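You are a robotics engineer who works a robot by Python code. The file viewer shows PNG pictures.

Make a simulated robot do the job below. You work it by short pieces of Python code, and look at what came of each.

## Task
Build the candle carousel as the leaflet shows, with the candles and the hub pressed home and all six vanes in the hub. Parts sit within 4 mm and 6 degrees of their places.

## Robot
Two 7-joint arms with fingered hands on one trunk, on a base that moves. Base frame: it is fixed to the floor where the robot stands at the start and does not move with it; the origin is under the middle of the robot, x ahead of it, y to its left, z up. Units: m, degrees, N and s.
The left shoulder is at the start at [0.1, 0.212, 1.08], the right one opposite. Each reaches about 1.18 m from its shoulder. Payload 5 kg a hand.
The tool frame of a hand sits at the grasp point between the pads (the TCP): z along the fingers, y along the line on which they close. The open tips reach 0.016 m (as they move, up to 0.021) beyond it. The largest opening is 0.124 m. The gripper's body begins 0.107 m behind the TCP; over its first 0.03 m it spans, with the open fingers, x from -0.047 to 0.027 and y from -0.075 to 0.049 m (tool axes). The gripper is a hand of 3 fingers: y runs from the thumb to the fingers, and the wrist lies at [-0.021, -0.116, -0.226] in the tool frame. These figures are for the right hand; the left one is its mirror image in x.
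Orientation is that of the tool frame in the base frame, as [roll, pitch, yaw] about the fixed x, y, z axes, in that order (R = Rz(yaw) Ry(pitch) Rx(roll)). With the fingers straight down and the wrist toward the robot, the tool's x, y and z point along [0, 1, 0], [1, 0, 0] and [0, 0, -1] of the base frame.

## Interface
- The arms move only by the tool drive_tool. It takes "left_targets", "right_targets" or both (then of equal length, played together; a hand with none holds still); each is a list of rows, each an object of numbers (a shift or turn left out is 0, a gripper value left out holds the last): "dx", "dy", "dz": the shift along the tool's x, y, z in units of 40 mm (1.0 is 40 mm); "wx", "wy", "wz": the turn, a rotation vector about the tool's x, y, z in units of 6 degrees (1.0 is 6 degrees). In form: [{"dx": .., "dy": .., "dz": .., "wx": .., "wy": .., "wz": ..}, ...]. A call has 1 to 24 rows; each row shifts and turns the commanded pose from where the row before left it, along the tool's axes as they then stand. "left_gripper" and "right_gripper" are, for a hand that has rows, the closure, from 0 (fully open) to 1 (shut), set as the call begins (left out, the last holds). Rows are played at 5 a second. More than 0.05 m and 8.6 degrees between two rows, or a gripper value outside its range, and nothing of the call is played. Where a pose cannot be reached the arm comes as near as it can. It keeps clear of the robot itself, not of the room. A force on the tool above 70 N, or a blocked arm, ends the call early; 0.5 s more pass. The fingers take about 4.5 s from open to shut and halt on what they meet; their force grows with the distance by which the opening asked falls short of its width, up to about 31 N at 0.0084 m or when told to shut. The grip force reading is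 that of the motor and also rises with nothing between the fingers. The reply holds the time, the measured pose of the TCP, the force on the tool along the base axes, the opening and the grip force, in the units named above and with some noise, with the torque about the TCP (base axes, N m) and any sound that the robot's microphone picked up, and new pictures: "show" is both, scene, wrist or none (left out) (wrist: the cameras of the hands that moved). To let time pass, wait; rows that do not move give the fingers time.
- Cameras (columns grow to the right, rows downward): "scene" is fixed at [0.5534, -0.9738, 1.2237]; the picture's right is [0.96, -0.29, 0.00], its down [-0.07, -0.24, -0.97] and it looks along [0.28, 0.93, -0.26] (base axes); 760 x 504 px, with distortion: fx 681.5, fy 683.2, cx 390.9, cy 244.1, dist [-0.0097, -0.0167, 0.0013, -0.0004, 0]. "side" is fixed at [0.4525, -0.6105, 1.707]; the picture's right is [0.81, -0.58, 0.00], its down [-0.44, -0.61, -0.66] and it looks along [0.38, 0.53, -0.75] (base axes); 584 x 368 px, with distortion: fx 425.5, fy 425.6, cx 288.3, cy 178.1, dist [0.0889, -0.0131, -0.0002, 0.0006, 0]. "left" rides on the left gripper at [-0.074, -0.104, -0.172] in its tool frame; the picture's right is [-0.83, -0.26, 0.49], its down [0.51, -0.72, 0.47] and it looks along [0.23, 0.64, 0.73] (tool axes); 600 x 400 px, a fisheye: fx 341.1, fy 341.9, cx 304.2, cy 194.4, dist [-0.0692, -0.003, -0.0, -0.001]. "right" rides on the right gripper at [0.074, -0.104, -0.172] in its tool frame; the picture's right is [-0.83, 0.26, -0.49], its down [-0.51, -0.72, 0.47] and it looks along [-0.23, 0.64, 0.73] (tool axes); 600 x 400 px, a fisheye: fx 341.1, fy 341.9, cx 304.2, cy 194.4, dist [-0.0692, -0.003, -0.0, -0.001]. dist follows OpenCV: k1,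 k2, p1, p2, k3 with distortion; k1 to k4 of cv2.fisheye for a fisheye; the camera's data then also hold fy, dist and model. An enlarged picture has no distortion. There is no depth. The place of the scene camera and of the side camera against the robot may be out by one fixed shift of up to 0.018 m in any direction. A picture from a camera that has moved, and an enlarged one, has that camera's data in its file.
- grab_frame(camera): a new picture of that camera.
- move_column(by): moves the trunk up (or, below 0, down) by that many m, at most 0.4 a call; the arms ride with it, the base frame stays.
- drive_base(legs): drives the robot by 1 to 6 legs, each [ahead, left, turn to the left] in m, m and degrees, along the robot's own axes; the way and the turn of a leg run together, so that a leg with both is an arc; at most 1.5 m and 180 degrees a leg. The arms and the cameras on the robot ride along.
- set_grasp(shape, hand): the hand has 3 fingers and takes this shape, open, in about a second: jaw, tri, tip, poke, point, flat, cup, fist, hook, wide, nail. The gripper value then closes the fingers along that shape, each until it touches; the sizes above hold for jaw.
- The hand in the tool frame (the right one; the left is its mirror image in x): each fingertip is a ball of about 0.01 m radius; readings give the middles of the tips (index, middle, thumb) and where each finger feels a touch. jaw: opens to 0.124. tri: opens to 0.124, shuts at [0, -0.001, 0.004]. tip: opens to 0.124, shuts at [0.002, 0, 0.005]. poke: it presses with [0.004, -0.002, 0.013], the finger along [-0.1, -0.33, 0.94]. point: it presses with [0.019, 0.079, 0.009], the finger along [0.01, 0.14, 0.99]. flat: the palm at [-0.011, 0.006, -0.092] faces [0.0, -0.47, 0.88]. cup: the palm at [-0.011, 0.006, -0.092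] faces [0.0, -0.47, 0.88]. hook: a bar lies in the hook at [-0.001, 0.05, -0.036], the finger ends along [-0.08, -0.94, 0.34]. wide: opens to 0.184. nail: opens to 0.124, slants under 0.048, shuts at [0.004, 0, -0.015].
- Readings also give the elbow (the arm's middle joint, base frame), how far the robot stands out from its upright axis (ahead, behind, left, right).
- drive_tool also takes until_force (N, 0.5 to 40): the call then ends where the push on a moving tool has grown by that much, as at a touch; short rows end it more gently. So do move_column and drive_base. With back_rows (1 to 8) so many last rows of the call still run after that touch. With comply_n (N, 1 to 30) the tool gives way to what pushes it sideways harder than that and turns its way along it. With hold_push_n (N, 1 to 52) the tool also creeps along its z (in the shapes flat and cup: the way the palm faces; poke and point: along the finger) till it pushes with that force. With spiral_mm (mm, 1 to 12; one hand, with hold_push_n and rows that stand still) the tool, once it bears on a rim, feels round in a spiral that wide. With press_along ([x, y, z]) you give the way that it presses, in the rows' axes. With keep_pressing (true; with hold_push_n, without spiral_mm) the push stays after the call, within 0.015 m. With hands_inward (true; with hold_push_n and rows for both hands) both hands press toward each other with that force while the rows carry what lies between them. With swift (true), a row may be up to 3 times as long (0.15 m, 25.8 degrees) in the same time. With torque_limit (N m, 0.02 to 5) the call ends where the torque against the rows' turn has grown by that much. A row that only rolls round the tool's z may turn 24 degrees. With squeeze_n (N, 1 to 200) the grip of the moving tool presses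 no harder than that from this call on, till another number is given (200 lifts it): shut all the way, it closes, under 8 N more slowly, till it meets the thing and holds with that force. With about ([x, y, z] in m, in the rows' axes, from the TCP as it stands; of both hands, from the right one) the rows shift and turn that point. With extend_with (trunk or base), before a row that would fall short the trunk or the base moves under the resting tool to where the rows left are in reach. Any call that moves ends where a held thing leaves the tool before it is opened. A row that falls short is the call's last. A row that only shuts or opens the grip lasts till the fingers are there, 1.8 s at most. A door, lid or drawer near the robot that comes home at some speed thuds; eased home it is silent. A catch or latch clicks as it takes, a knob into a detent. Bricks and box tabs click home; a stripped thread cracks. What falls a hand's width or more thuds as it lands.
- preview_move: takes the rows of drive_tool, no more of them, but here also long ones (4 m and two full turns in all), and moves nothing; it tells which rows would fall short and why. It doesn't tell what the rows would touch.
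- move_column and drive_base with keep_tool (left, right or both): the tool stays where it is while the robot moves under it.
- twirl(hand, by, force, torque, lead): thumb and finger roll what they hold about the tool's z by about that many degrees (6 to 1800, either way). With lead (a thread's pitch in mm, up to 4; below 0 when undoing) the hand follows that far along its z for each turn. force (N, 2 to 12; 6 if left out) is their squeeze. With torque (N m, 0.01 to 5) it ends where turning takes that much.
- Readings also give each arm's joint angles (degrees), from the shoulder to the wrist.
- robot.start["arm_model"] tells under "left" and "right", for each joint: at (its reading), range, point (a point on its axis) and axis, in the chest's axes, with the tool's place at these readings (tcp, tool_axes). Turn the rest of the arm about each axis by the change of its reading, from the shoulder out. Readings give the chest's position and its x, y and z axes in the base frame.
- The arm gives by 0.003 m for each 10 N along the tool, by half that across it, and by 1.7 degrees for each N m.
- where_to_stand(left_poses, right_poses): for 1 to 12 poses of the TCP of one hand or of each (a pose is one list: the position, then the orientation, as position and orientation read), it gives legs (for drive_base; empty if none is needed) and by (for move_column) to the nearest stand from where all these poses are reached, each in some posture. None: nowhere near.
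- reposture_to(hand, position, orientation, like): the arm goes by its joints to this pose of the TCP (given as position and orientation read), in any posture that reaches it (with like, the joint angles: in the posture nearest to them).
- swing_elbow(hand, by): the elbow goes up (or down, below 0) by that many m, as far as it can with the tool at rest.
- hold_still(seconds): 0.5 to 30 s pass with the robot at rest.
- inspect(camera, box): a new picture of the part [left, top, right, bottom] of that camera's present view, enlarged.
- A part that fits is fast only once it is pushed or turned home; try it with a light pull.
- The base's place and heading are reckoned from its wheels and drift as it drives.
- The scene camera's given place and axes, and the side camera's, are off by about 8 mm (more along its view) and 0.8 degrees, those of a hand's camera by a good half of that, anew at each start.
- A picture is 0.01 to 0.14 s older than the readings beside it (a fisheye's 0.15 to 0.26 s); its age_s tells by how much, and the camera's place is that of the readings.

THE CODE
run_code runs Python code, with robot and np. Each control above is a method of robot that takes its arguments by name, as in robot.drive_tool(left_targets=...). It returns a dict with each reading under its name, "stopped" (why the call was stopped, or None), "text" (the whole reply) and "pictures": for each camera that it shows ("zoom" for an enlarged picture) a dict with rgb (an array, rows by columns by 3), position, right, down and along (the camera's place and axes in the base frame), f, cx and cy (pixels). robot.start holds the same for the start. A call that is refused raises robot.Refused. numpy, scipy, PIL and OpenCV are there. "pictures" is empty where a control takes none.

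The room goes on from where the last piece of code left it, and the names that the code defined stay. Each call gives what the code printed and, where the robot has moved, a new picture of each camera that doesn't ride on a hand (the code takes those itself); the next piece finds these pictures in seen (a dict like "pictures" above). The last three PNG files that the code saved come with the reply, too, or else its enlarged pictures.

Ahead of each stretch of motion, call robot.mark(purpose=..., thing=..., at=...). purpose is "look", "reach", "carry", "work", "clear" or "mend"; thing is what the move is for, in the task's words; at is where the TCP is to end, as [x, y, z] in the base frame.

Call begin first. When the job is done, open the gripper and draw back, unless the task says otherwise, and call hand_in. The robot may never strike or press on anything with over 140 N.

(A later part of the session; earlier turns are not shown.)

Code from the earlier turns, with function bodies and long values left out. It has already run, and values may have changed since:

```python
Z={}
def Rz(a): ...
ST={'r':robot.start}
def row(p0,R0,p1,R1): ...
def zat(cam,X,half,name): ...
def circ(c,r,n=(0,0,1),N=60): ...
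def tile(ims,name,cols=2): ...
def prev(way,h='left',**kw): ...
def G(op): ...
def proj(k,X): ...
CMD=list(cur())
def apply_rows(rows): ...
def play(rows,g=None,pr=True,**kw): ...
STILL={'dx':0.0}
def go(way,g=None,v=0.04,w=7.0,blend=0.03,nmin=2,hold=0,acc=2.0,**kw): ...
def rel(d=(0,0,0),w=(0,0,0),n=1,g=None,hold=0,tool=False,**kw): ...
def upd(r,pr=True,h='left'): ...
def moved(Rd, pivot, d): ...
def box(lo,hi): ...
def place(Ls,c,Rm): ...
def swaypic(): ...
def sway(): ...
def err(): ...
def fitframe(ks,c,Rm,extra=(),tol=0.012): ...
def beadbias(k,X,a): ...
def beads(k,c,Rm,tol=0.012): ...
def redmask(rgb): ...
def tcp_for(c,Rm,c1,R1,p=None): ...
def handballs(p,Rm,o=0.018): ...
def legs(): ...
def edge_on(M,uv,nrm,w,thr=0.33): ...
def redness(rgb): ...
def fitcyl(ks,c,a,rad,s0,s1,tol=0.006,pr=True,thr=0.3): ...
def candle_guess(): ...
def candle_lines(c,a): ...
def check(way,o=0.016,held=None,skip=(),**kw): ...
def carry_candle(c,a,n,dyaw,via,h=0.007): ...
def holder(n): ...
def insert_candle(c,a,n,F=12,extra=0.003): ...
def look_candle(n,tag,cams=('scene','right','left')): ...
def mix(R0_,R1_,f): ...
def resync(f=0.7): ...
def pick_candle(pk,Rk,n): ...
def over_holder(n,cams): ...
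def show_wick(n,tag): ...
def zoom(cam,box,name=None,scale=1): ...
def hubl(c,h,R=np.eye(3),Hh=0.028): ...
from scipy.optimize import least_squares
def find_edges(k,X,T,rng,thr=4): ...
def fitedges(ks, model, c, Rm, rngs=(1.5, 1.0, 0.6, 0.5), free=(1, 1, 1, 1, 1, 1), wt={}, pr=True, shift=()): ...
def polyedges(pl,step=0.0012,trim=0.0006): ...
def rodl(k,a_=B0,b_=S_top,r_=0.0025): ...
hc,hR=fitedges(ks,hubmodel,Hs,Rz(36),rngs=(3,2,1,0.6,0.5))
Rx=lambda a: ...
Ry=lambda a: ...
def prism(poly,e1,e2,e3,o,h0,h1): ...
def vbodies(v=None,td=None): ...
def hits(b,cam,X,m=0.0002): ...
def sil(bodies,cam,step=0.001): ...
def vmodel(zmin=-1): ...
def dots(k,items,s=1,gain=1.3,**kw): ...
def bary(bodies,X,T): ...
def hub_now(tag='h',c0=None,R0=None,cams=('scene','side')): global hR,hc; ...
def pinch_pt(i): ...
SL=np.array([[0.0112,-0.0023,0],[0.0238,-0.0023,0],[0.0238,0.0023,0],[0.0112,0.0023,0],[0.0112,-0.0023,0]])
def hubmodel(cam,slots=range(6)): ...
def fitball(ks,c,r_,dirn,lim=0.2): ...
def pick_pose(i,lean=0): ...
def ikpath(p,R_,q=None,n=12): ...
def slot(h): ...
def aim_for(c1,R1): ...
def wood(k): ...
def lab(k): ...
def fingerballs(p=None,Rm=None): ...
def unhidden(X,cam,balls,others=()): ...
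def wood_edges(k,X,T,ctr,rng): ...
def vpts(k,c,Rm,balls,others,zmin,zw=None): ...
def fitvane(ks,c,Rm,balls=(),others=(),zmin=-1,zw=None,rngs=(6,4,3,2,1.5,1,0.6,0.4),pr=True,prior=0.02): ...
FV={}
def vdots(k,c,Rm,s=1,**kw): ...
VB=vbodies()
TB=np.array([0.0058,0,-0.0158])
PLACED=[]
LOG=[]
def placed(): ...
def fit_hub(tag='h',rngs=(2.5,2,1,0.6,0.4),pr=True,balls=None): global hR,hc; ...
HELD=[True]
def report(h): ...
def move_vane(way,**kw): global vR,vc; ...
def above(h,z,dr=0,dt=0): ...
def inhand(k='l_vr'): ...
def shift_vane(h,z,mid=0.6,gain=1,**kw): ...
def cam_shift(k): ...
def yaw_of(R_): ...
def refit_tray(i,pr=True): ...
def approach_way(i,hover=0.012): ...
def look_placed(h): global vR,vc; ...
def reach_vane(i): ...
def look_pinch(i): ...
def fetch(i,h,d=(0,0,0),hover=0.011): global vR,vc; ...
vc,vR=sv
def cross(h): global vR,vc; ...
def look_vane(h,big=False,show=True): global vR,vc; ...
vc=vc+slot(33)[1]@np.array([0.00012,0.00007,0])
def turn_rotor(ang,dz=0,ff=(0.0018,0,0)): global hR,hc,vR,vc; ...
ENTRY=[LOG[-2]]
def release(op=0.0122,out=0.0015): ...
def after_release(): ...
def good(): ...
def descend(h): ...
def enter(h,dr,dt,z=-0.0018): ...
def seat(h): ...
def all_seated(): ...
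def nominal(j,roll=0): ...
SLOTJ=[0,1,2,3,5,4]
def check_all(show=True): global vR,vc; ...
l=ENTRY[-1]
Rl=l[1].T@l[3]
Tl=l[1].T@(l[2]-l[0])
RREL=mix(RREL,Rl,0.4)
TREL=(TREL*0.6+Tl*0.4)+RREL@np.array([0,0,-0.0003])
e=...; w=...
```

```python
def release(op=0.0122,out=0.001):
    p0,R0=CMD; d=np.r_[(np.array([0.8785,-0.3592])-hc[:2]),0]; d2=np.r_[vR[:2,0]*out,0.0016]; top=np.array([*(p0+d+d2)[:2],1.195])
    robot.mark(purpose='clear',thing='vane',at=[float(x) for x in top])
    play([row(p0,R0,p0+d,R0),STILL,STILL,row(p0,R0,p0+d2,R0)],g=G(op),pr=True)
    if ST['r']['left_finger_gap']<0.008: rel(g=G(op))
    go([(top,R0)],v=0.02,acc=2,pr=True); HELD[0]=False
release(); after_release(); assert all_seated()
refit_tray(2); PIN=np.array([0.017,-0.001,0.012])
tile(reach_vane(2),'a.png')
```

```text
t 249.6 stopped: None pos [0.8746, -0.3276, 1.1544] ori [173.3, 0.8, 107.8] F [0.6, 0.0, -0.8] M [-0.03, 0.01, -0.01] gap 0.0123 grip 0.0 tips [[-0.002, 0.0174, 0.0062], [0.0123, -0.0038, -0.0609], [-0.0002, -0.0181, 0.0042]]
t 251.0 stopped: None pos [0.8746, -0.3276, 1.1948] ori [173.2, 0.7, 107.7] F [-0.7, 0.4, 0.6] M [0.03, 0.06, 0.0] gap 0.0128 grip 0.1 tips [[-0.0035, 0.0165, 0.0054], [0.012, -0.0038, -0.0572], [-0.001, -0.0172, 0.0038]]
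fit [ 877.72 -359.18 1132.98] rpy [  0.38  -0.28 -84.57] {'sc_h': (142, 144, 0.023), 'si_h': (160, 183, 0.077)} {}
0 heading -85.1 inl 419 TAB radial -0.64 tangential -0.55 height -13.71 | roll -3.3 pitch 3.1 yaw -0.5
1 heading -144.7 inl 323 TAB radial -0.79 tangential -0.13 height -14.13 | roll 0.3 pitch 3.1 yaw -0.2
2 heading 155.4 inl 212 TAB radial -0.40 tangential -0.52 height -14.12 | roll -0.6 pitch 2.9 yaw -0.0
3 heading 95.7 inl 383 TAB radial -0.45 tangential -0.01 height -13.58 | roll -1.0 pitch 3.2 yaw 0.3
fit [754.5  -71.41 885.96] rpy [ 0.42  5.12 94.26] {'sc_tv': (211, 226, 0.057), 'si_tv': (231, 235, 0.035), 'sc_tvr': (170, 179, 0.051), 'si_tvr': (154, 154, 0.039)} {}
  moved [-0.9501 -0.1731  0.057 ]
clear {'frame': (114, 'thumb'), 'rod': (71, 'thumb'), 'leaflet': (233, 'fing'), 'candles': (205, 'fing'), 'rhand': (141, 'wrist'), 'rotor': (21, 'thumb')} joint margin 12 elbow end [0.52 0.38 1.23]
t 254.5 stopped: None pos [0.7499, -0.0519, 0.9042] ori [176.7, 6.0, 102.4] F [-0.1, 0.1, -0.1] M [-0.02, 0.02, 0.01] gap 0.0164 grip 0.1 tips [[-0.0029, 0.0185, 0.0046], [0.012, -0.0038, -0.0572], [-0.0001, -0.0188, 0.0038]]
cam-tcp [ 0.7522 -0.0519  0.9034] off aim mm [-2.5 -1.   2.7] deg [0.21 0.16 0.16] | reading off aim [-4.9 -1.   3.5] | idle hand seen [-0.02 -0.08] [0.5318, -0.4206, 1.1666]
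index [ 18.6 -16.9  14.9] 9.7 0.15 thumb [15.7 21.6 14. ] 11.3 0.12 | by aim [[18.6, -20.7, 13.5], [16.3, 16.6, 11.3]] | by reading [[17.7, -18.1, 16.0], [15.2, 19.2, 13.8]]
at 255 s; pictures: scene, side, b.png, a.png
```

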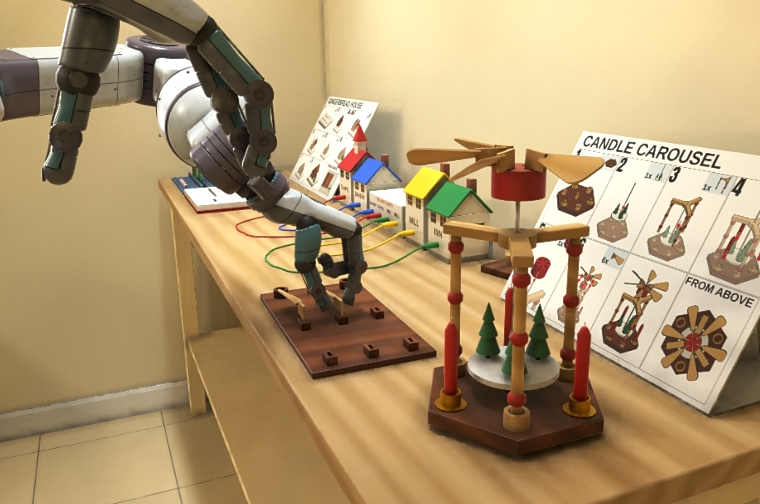

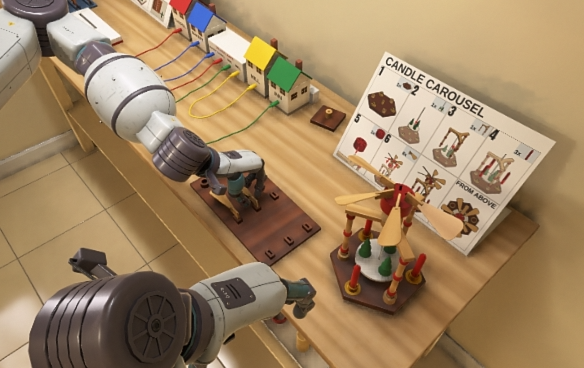

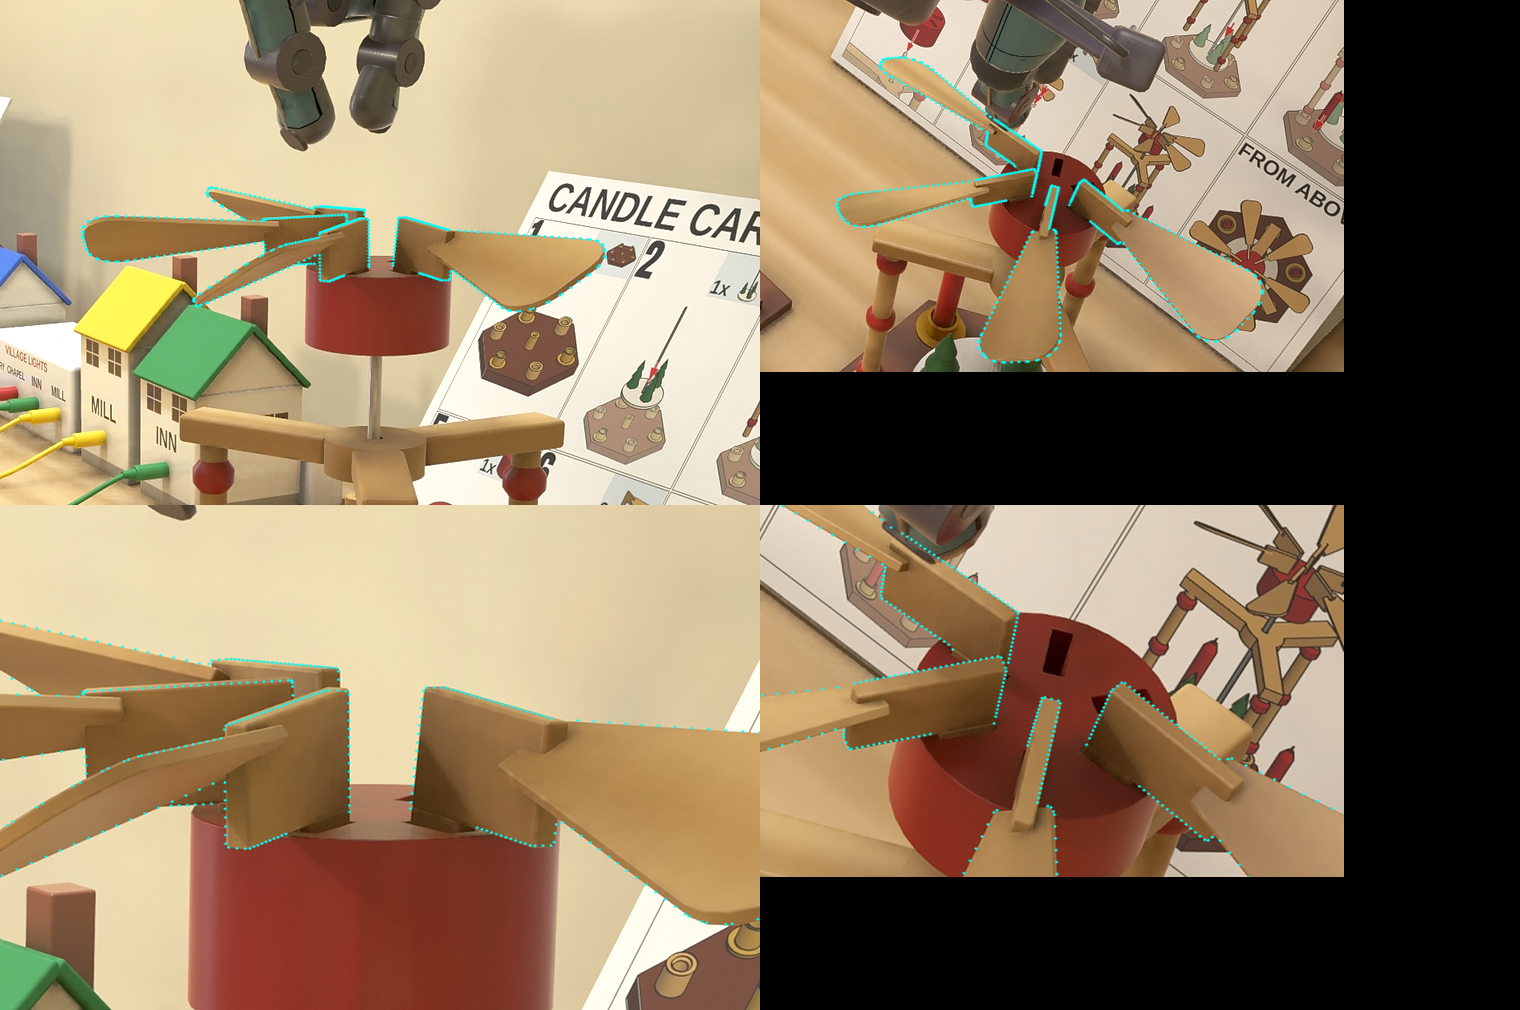

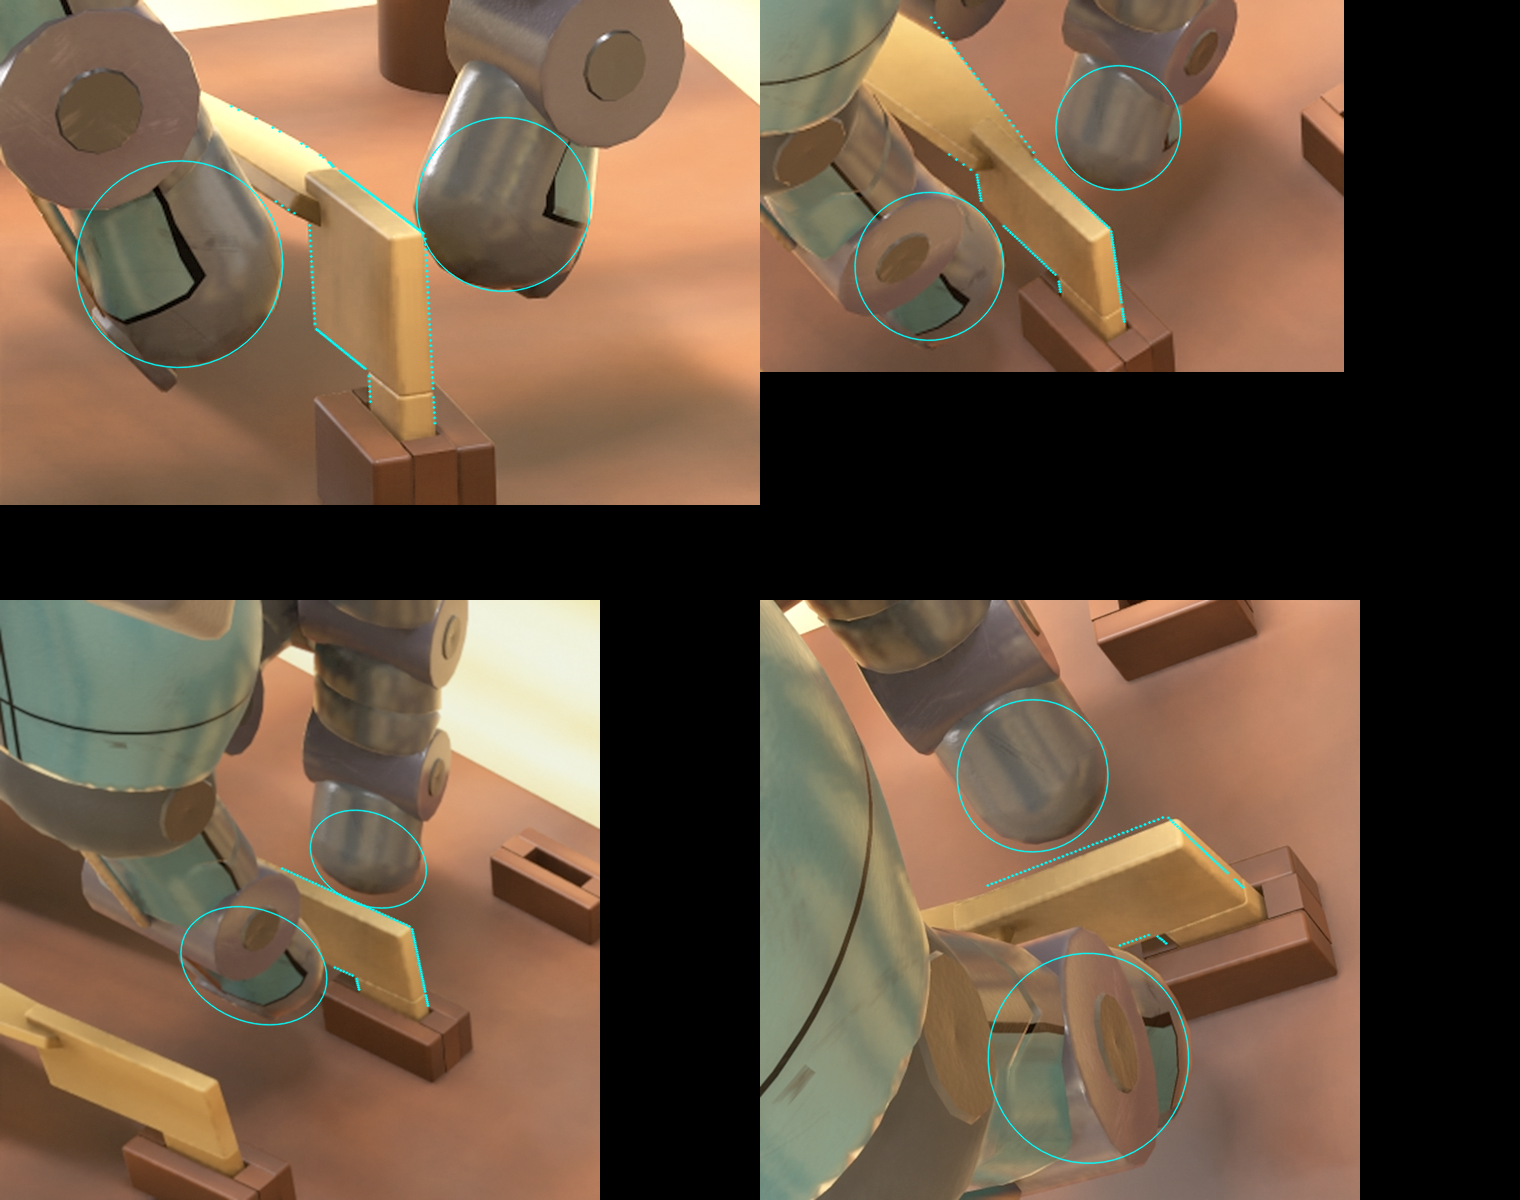

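```python
l=ENTRY[-1]; RREL=l[1].T@l[3]; TREL=l[1].T@(l[2]-l[0])
s_,M_=above(-24,-0.014); R1=M_@RREL.T; p1=s_-R1@TREL
prev([(np.r_[CMD[0][:2],1.15],mix(CMD[1],R1,0.15)),(np.r_[p1[:2],1.23],R1),(p1,R1)])
e,w=fetch(2,-24,d=(0.0018,0,-0.001),hover=0.022)
```

```text
13 every row is in reach
left fingertips at the last pose, as now bent (base frame): [[0.9, -0.391, 1.149], [0.923, -0.368, 1.208], [0.913, -0.356, 1.146]]
t 255.4 stopped: None pos [0.7532, -0.0515, 0.9027] ori [176.7, 6.0, 102.4] F [0.5, 0.4, 0.3] M [0.02, -0.02, 0.0] gap 0.0 grip 4.3 tips [[-0.0024, 0.0112, 0.0061], [0.012, -0.0038, -0.0572], [0.0005, -0.0101, 0.004]]
   > left_touch: [[-0.0026, 0.0033, 0.0053], -, [-0.0009, -0.0006, 0.0065]]
t 256.1 stopped: None pos [0.7531, -0.0514, 0.9023] ori [176.7, 6.0, 102.4] F [-0.7, -0.1, 0.1] M [0.03, 0.02, 0.0] gap 0.0013 grip 10.2 tips [[-0.0047, 0.0097, 0.0052], [0.0121, -0.0055, -0.0646], [-0.0002, -0.0085, 0.0038]]
   > left_mean force: [-0.62, -0.1, -0.04]
   > left_touch: [[-0.0024, 0.0025, 0.0042], -, [-0.0007, -0.0009, 0.0046]]
clear {'frame': (129, 'held'), 'rod': (78, 'held'), 'leaflet': (235, 'fing'), 'candles': (224, 'held'), 'rhand': (242, 'fing'), 'hub': (59, 'held'), 'rotor': (38, 'held')} joint margin 12 elbow end [0.65 0.04 1.31]
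28
t 262.9 stopped: None pos [0.9069, -0.3768, 1.19] ori [174.4, 1.0, -14.9] F [1.3, 0.6, 0.3] M [-0.01, -0.02, 0.0] gap 0.0026 grip 9.5 tips [[-0.0047, 0.0097, 0.0052], [0.0118, -0.002, -0.0714], [-0.0004, -0.0091, 0.0032]]
   > left_touch: [[-0.0026, 0.0025, 0.0044], -, [-0.0026, -0.0014, 0.0041]]
fit [ 877.67 -359.21 1132.97] rpy [  0.47  -0.31 -84.56] {'sc_h': (142, 142, 0.045), 'si_h': (165, 189, 0.085)} {}
vane [ 888.39 -370.07 1173.19] rpy [  1.41   0.49 -24.68] sd [0.03 0.03 0.04 0.09 0.06 0.06] {'sc_v': (219, 278, 279), 'si_v': (138, 171, 189), 'sc_vr': (141, 148, 279), 'si_vr': (113, 117, 189), 'r_vr': (147, 168, 213), 'l_vr': (11, 14, 124)} {'l': array([-0.2, -0.2,  0.2]), 'r': array([0.1, 0.4, 0.1])}
off plan (slot axes) [ 2.6  -5.11  2.19] tips [[16.6, -9.0, 13.4], [17.7, 10.3, 13.0]]
   (left cam, lock 0.87) TAB radial 2.55 tangential -6.17 height 24.24 | roll 1.3 pitch 1.2 yaw 1.9
TAB radial 2.67 tangential -5.06 height 24.17 | roll 1.4 pitch 1.1 yaw -0.1
at 263 s; pictures: scene, side, a.png
```

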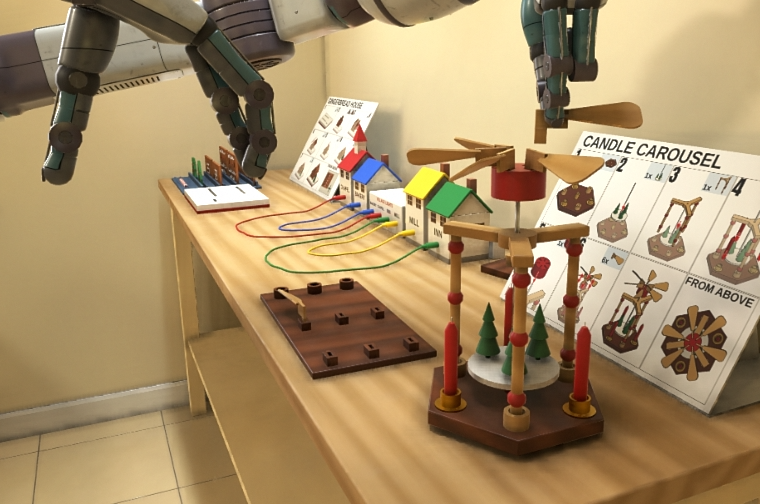

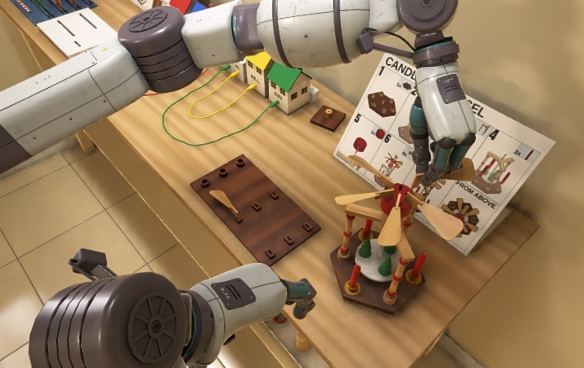

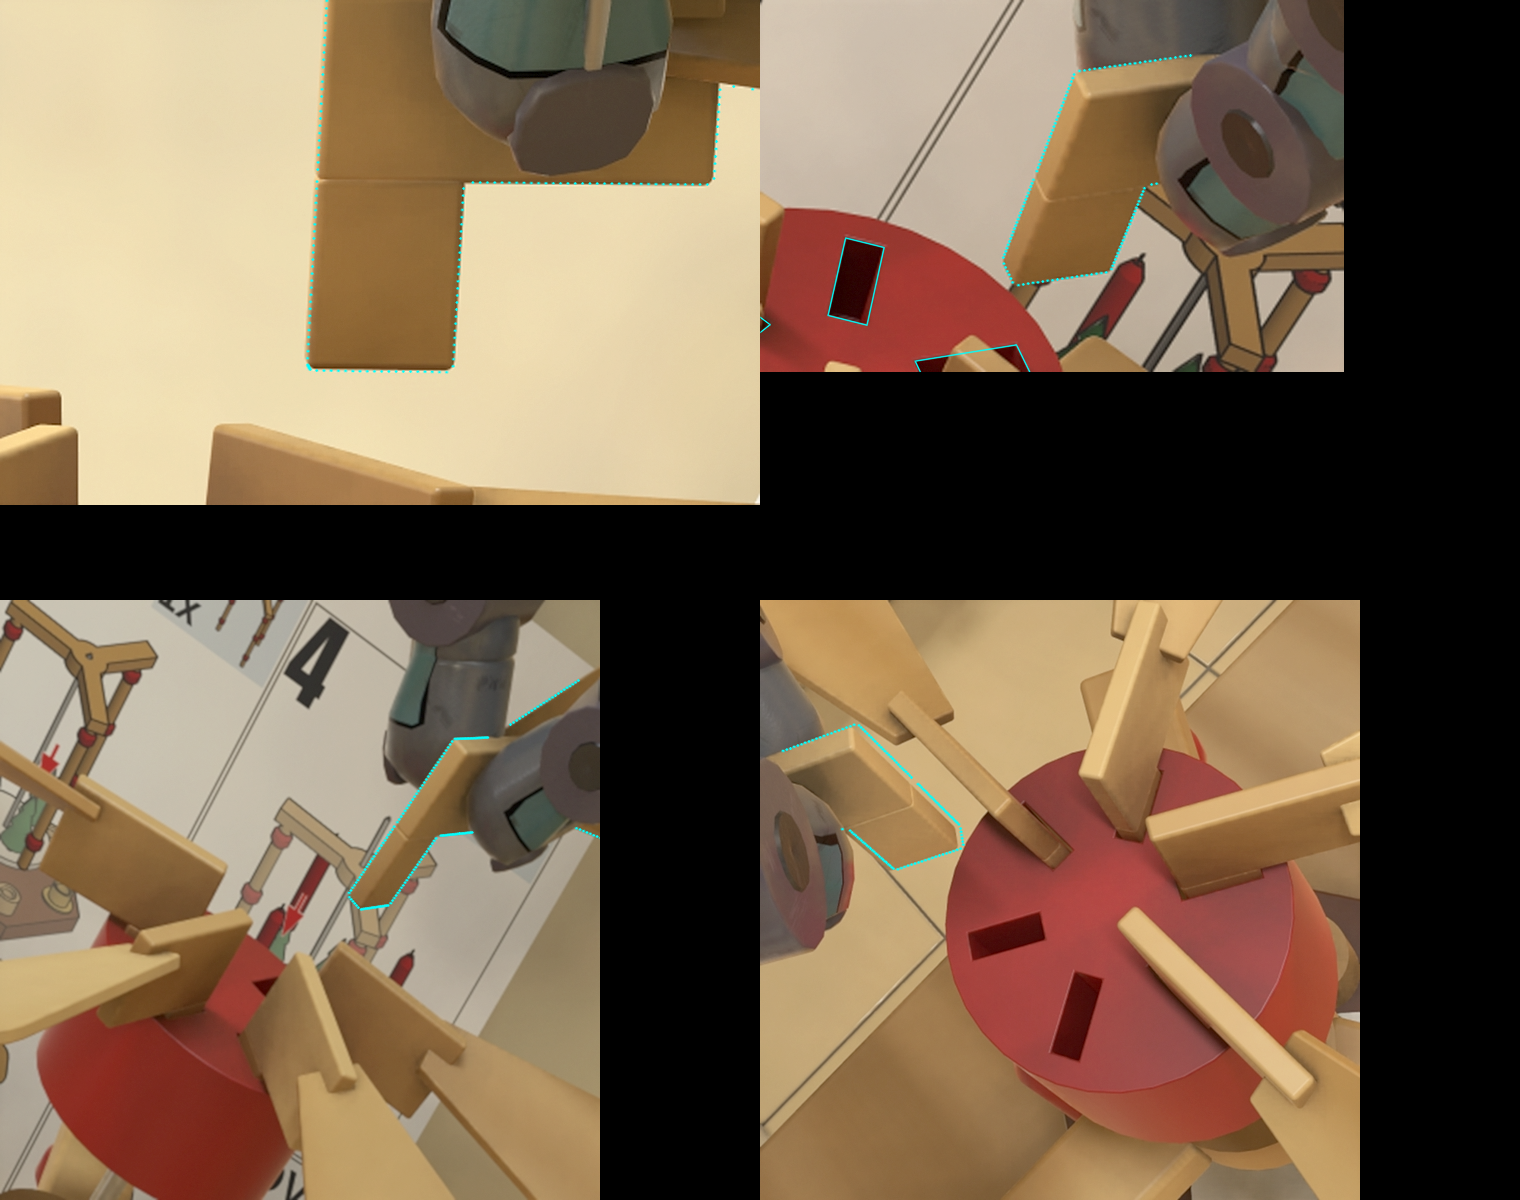

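```python
move_vane([above(-24,0.017),above(-24,0.006)],v=0.0035,w=1.5,blend=0.001,acc=1,hold=1)
e,w=look_vane(-24)
```

```text
t 264.6 stopped: None pos [0.906, -0.368, 1.1721] ori [172.6, 0.4, -14.9] F [1.2, 0.5, 0.0] M [0.0, 0.01, 0.02] gap 0.0026 grip 10.1 tips [[-0.0047, 0.0097, 0.0052], [0.0118, -0.002, -0.0714], [-0.0004, -0.0091, 0.0032]]
   > left_touch: [[-0.003, 0.0032, 0.0043], -, [-0.0013, -0.0014, 0.0042]]
fit [ 877.68 -359.2  1132.98] rpy [  0.48  -0.29 -84.52] {'sc_h': (137, 142, 0.042), 'si_h': (156, 179, 0.061)} {}
vane [ 888.64 -362.16 1154.59] rpy [ -0.36  -0.51 -24.76] sd [0.04 0.04 0.04 0.08 0.06 0.07] {'sc_v': (166, 215, 215), 'si_v': (126, 179, 189), 'sc_vr': (80, 91, 215), 'si_vr': (113, 123, 189), 'r_vr': (138, 168, 192), 'l_vr': (69, 70, 124)} {'l': array([ 0.6,  0.2, -0.2]), 'r': array([0.2, 0.2, 0.7])}
off plan (slot axes) [-0.31  1.75 -0.3 ] tips [[16.5, -8.5, 12.5], [17.5, 10.9, 12.2]]
   (left cam, lock 0.86) TAB radial -0.38 tangential 0.62 height 5.78 | roll -0.5 pitch 0.2 yaw 1.7
TAB radial -0.31 tangential 1.73 height 5.69 | roll -0.4 pitch 0.1 yaw -0.2
at 265 s; pictures: scene, side, a.png
```

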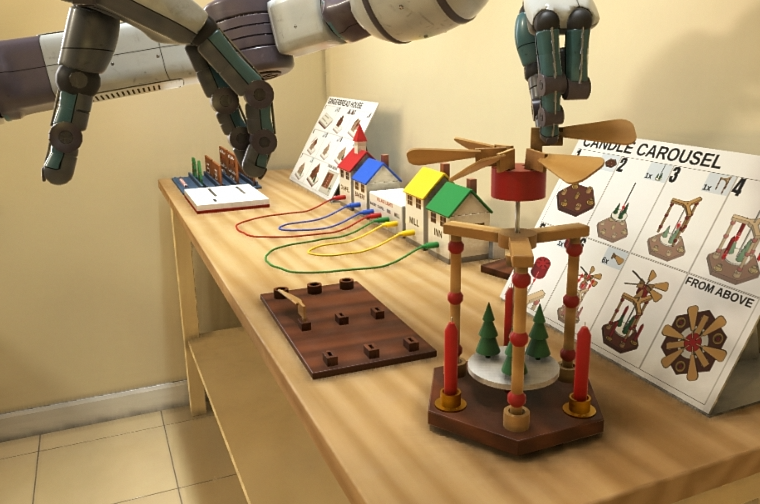

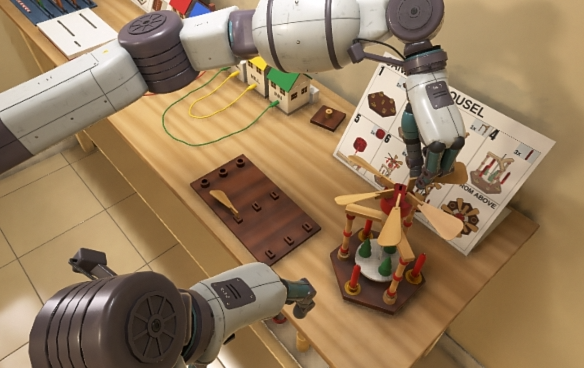

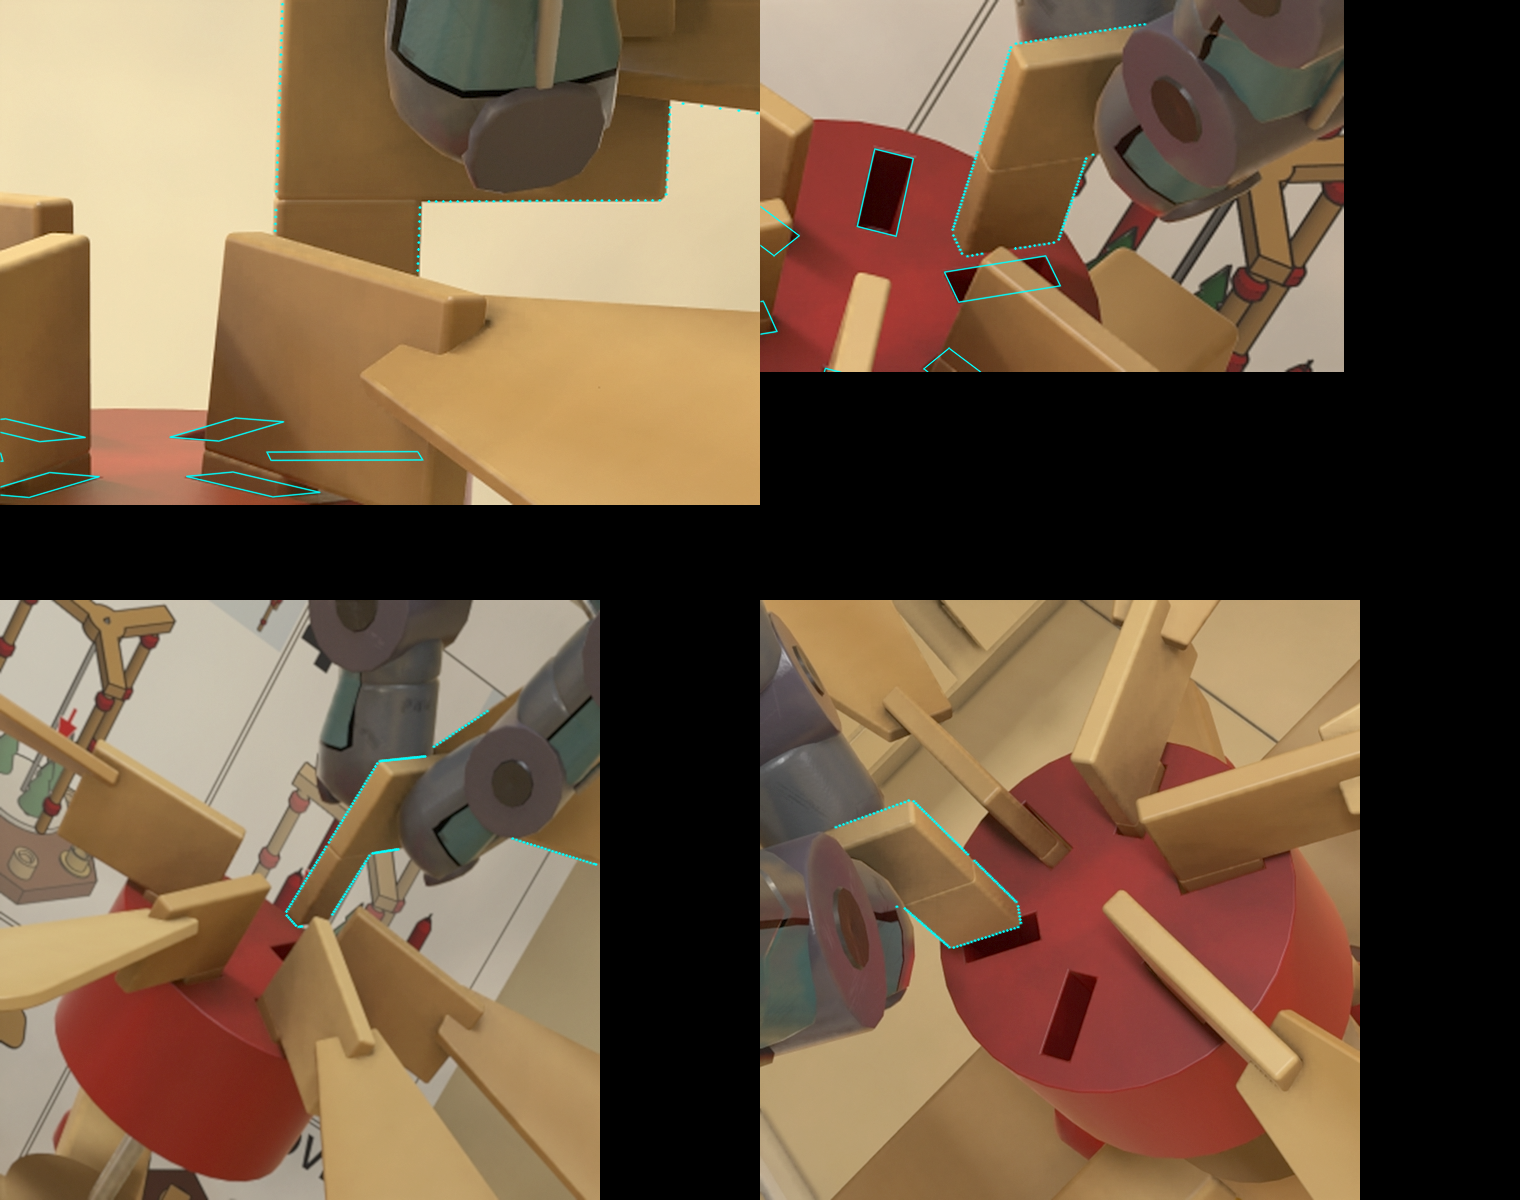

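```python
def leftcheck(h,k='l_vr',show=False):
    s,f,n=cam_shift(k); M=slot(h)[1]; c_=vc.copy(); B=fingerballs()
    for rng in(1.5,1,0.6,0.4):
        X,T,C=vpts(k,c_,vR,B,placed(),-1,hc[2]+0.0005); ok,q,nn,ppm=wood_edges(k,c_+s+X@vR.T,T@vR.T,c_+s+C@vR.T,rng); X,q,nn=X[ok],q[ok],nn[ok]
        o=least_squares(lambda x:((proj(k,c_+s+M[:,:2]@x/1000+X@vR.T)-q)*nn).sum(1)/ppm,np.zeros(2),loss='cauchy',f_scale=0.2); c_=c_+M[:,:2]@o.x/1000
    e=M.T@(c_+vR@TB-slot(h)[0])-[0.0058,0,0]; print('   hand cam: radial %.2f tangential %.2f'%tuple(e[:2]*1000),'lock %.2f'%f,'edges',len(X),'res %.2f'%np.median(abs(o.fun)))
    if show:
        sv=dict(FV['sh']); FV['sh'][k[0]]=s; im=vdots(k,c_,vR,s=1.5,lines=[hc+s+SL@(hR@Rz(60*i)).T for i in range(6)]+[circ(hc+s,0.028,hR[:,2])]); FV['sh']=sv; return im
    return e
tile([leftcheck(-24,show=True),leftcheck(-24,'r_vr',show=True)],'a.png')
```

```text
hand cam: radial 0.14 tangential 0.50 lock 0.86 edges 67 res 0.04
   hand cam: radial 3.24 tangential 2.87 lock 0.88 edges 146 res 0.07
at 265 s; pictures: a.png
```

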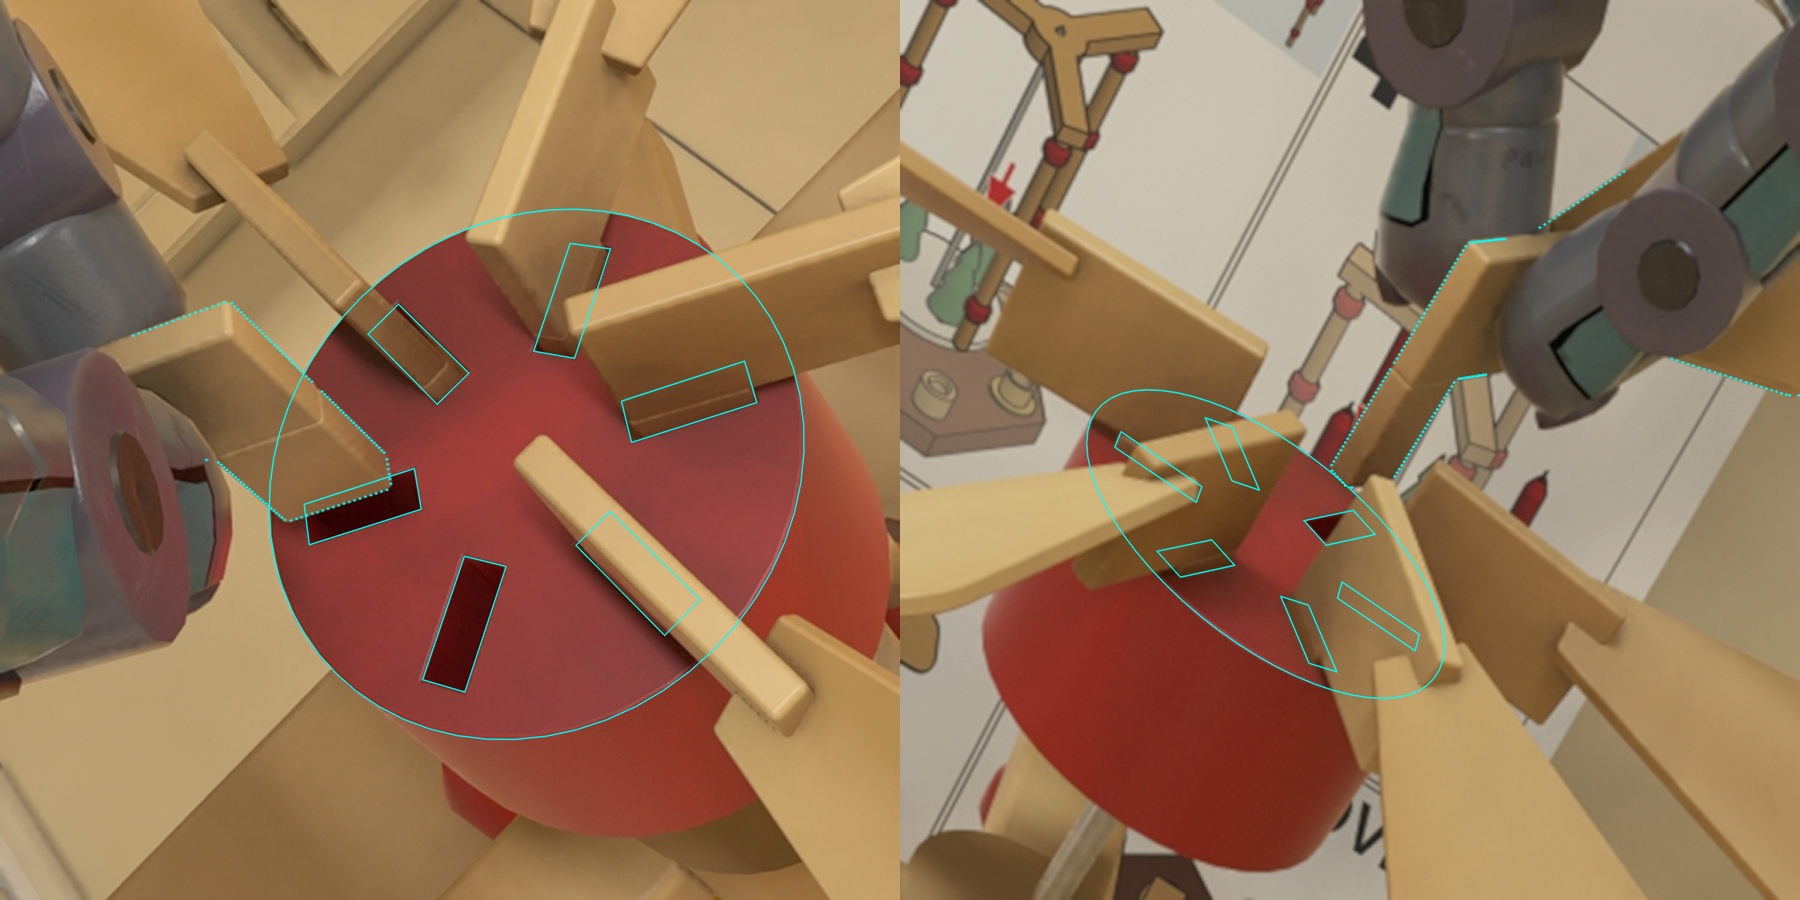

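```python
vc=vc+slot(-24)[1]@np.array([0,-0.0003,0])
shift_vane(-24,0.0024,hold=3,v=0.002)
e,w=look_vane(-24); leftcheck(-24); leftcheck(-24,'r_vr'); print({k:Z[k].get('age_s') for k in('sc_vr','si_vr','r_vr','l_vr')})
```

```text
t 265.9 stopped: None pos [0.9063, -0.37, 1.1674] ori [172.6, 0.4, -14.9] F [0.1, -0.9, 0.8] M [0.01, 0.01, 0.02] gap 0.0026 grip 10.2 tips [[-0.0047, 0.0097, 0.0052], [0.0118, -0.002, -0.0714], [-0.0004, -0.0091, 0.0032]]
   > left_mean force: [0.28, 0.0, 0.07]
   > left_touch: [[-0.0032, 0.0029, 0.0034], -, [-0.0023, -0.0013, 0.0038]]
fit [ 877.69 -359.2  1132.98] rpy [  0.48  -0.29 -84.51] {'sc_h': (139, 142, 0.042), 'si_h': (147, 173, 0.091)} {}
vane [ 887.98 -364.35 1151.16] rpy [ -0.31  -0.47 -24.74] sd [0.05 0.04 0.04 0.09 0.06 0.07] {'sc_v': (150, 203, 205), 'si_v': (126, 169, 174), 'sc_vr': (67, 79, 205), 'si_vr': (111, 112, 174), 'r_vr': (117, 156, 182), 'l_vr': (79, 79, 125)} {'l': array([ 0.9, -0.8,  0.6]), 'r': array([-0.1,  0.2, -0.3])}
off plan (slot axes) [-0.04 -0.51 -0.14] tips [[17.1, -9.0, 13.8], [18.1, 10.4, 13.4]]
   (left cam, lock 0.89) TAB radial -0.04 tangential -1.12 height 2.29 | roll -0.4 pitch 0.2 yaw 1.5
TAB radial -0.04 tangential -0.53 height 2.26 | roll -0.3 pitch 0.1 yaw -0.2
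   hand cam: radial 0.02 tangential -1.14 lock 0.89 edges 78 res 0.03
   hand cam: radial 0.92 tangential -0.49 lock 0.87 edges 152 res 0.08
{'sc_vr': 0.017, 'si_vr': 0.035, 'r_vr': 0.212, 'l_vr': 0.192}
at 266 s; pictures: scene, side, a.png
```

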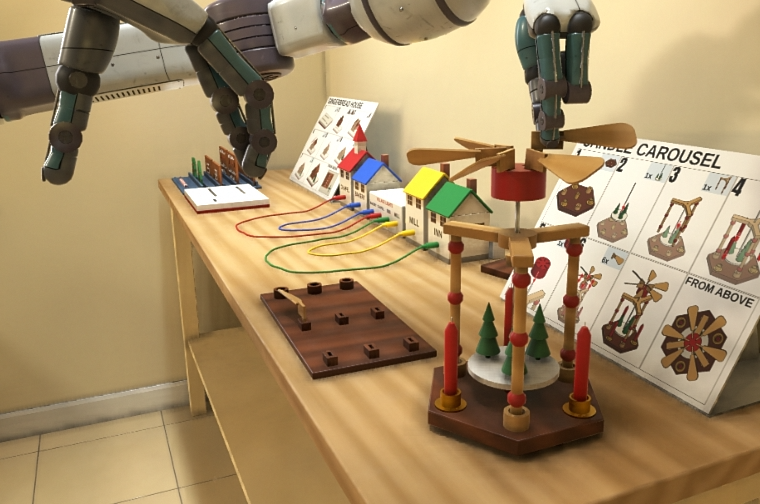

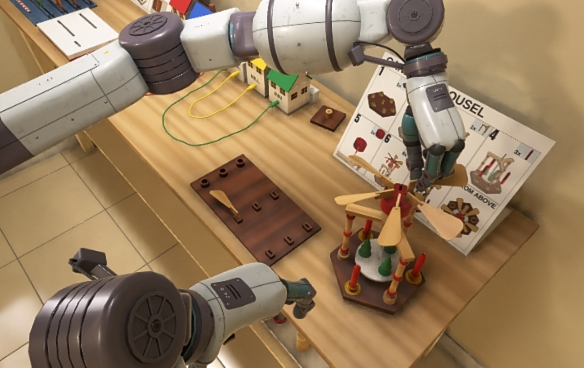

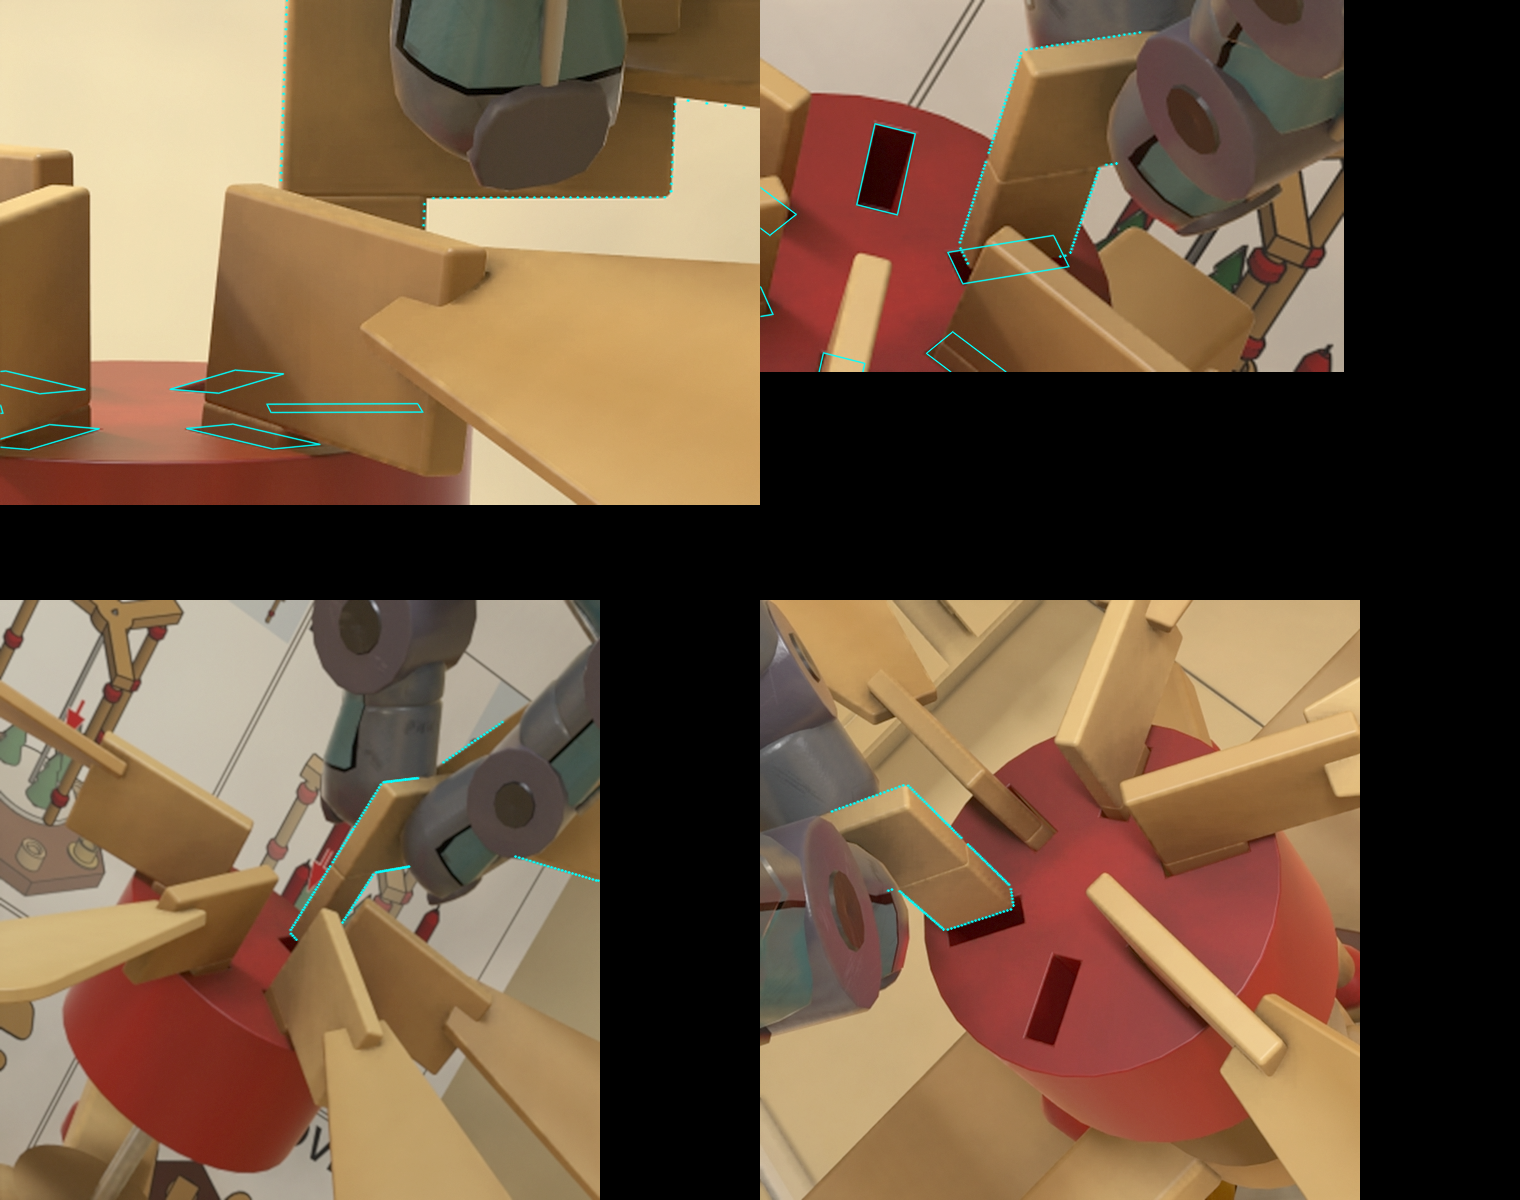

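```python
M=slot(-24)[1]
move_vane([(vc+M@[0,0.0009,-0.0012],vR)],v=0.002,acc=1,hold=1)
e,w=look_vane(-24); leftcheck(-24)
```

```text
t 266.6 stopped: None pos [0.9068, -0.3692, 1.167] ori [172.6, 0.4, -14.9] F [-0.4, -0.4, -0.6] M [0.0, -0.01, -0.02] gap 0.0026 grip 9.8 tips [[-0.0047, 0.0097, 0.0052], [0.0118, -0.002, -0.0714], [-0.0004, -0.0091, 0.0032]]
   > left_touch: [[-0.0035, 0.0029, 0.004], -, [-0.0018, -0.0013, 0.0047]]
fit [ 877.69 -359.19 1132.98] rpy [  0.48  -0.29 -84.47] {'sc_h': (137, 142, 0.04), 'si_h': (145, 172, 0.096)} {}
vane [ 888.42 -363.36 1150.2 ] rpy [ -0.42  -0.46 -24.72] sd [0.05 0.04 0.05 0.09 0.06 0.06] {'sc_v': (151, 201, 202), 'si_v': (132, 168, 173), 'sc_vr': (59, 76, 202), 'si_vr': (110, 112, 173), 'r_vr': (142, 159, 189), 'l_vr': (86, 86, 129)} {'l': array([ 0.6, -0.5,  0.3]), 'r': array([0.1, 0.1, 0.2])}
off plan (slot axes) [-0.02  0.15  0.24] tips [[17.0, -9.5, 12.6], [18.0, 9.8, 12.3]]
   (left cam, lock 0.85) TAB radial -0.05 tangential -0.36 height 1.34 | roll -0.5 pitch 0.2 yaw 1.5
TAB radial -0.07 tangential 0.51 height 1.30 | roll -0.4 pitch 0.1 yaw -0.2
   hand cam: radial 0.09 tangential -0.48 lock 0.85 edges 84 res 0.02
at 267 s; pictures: scene, side, a.png
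```

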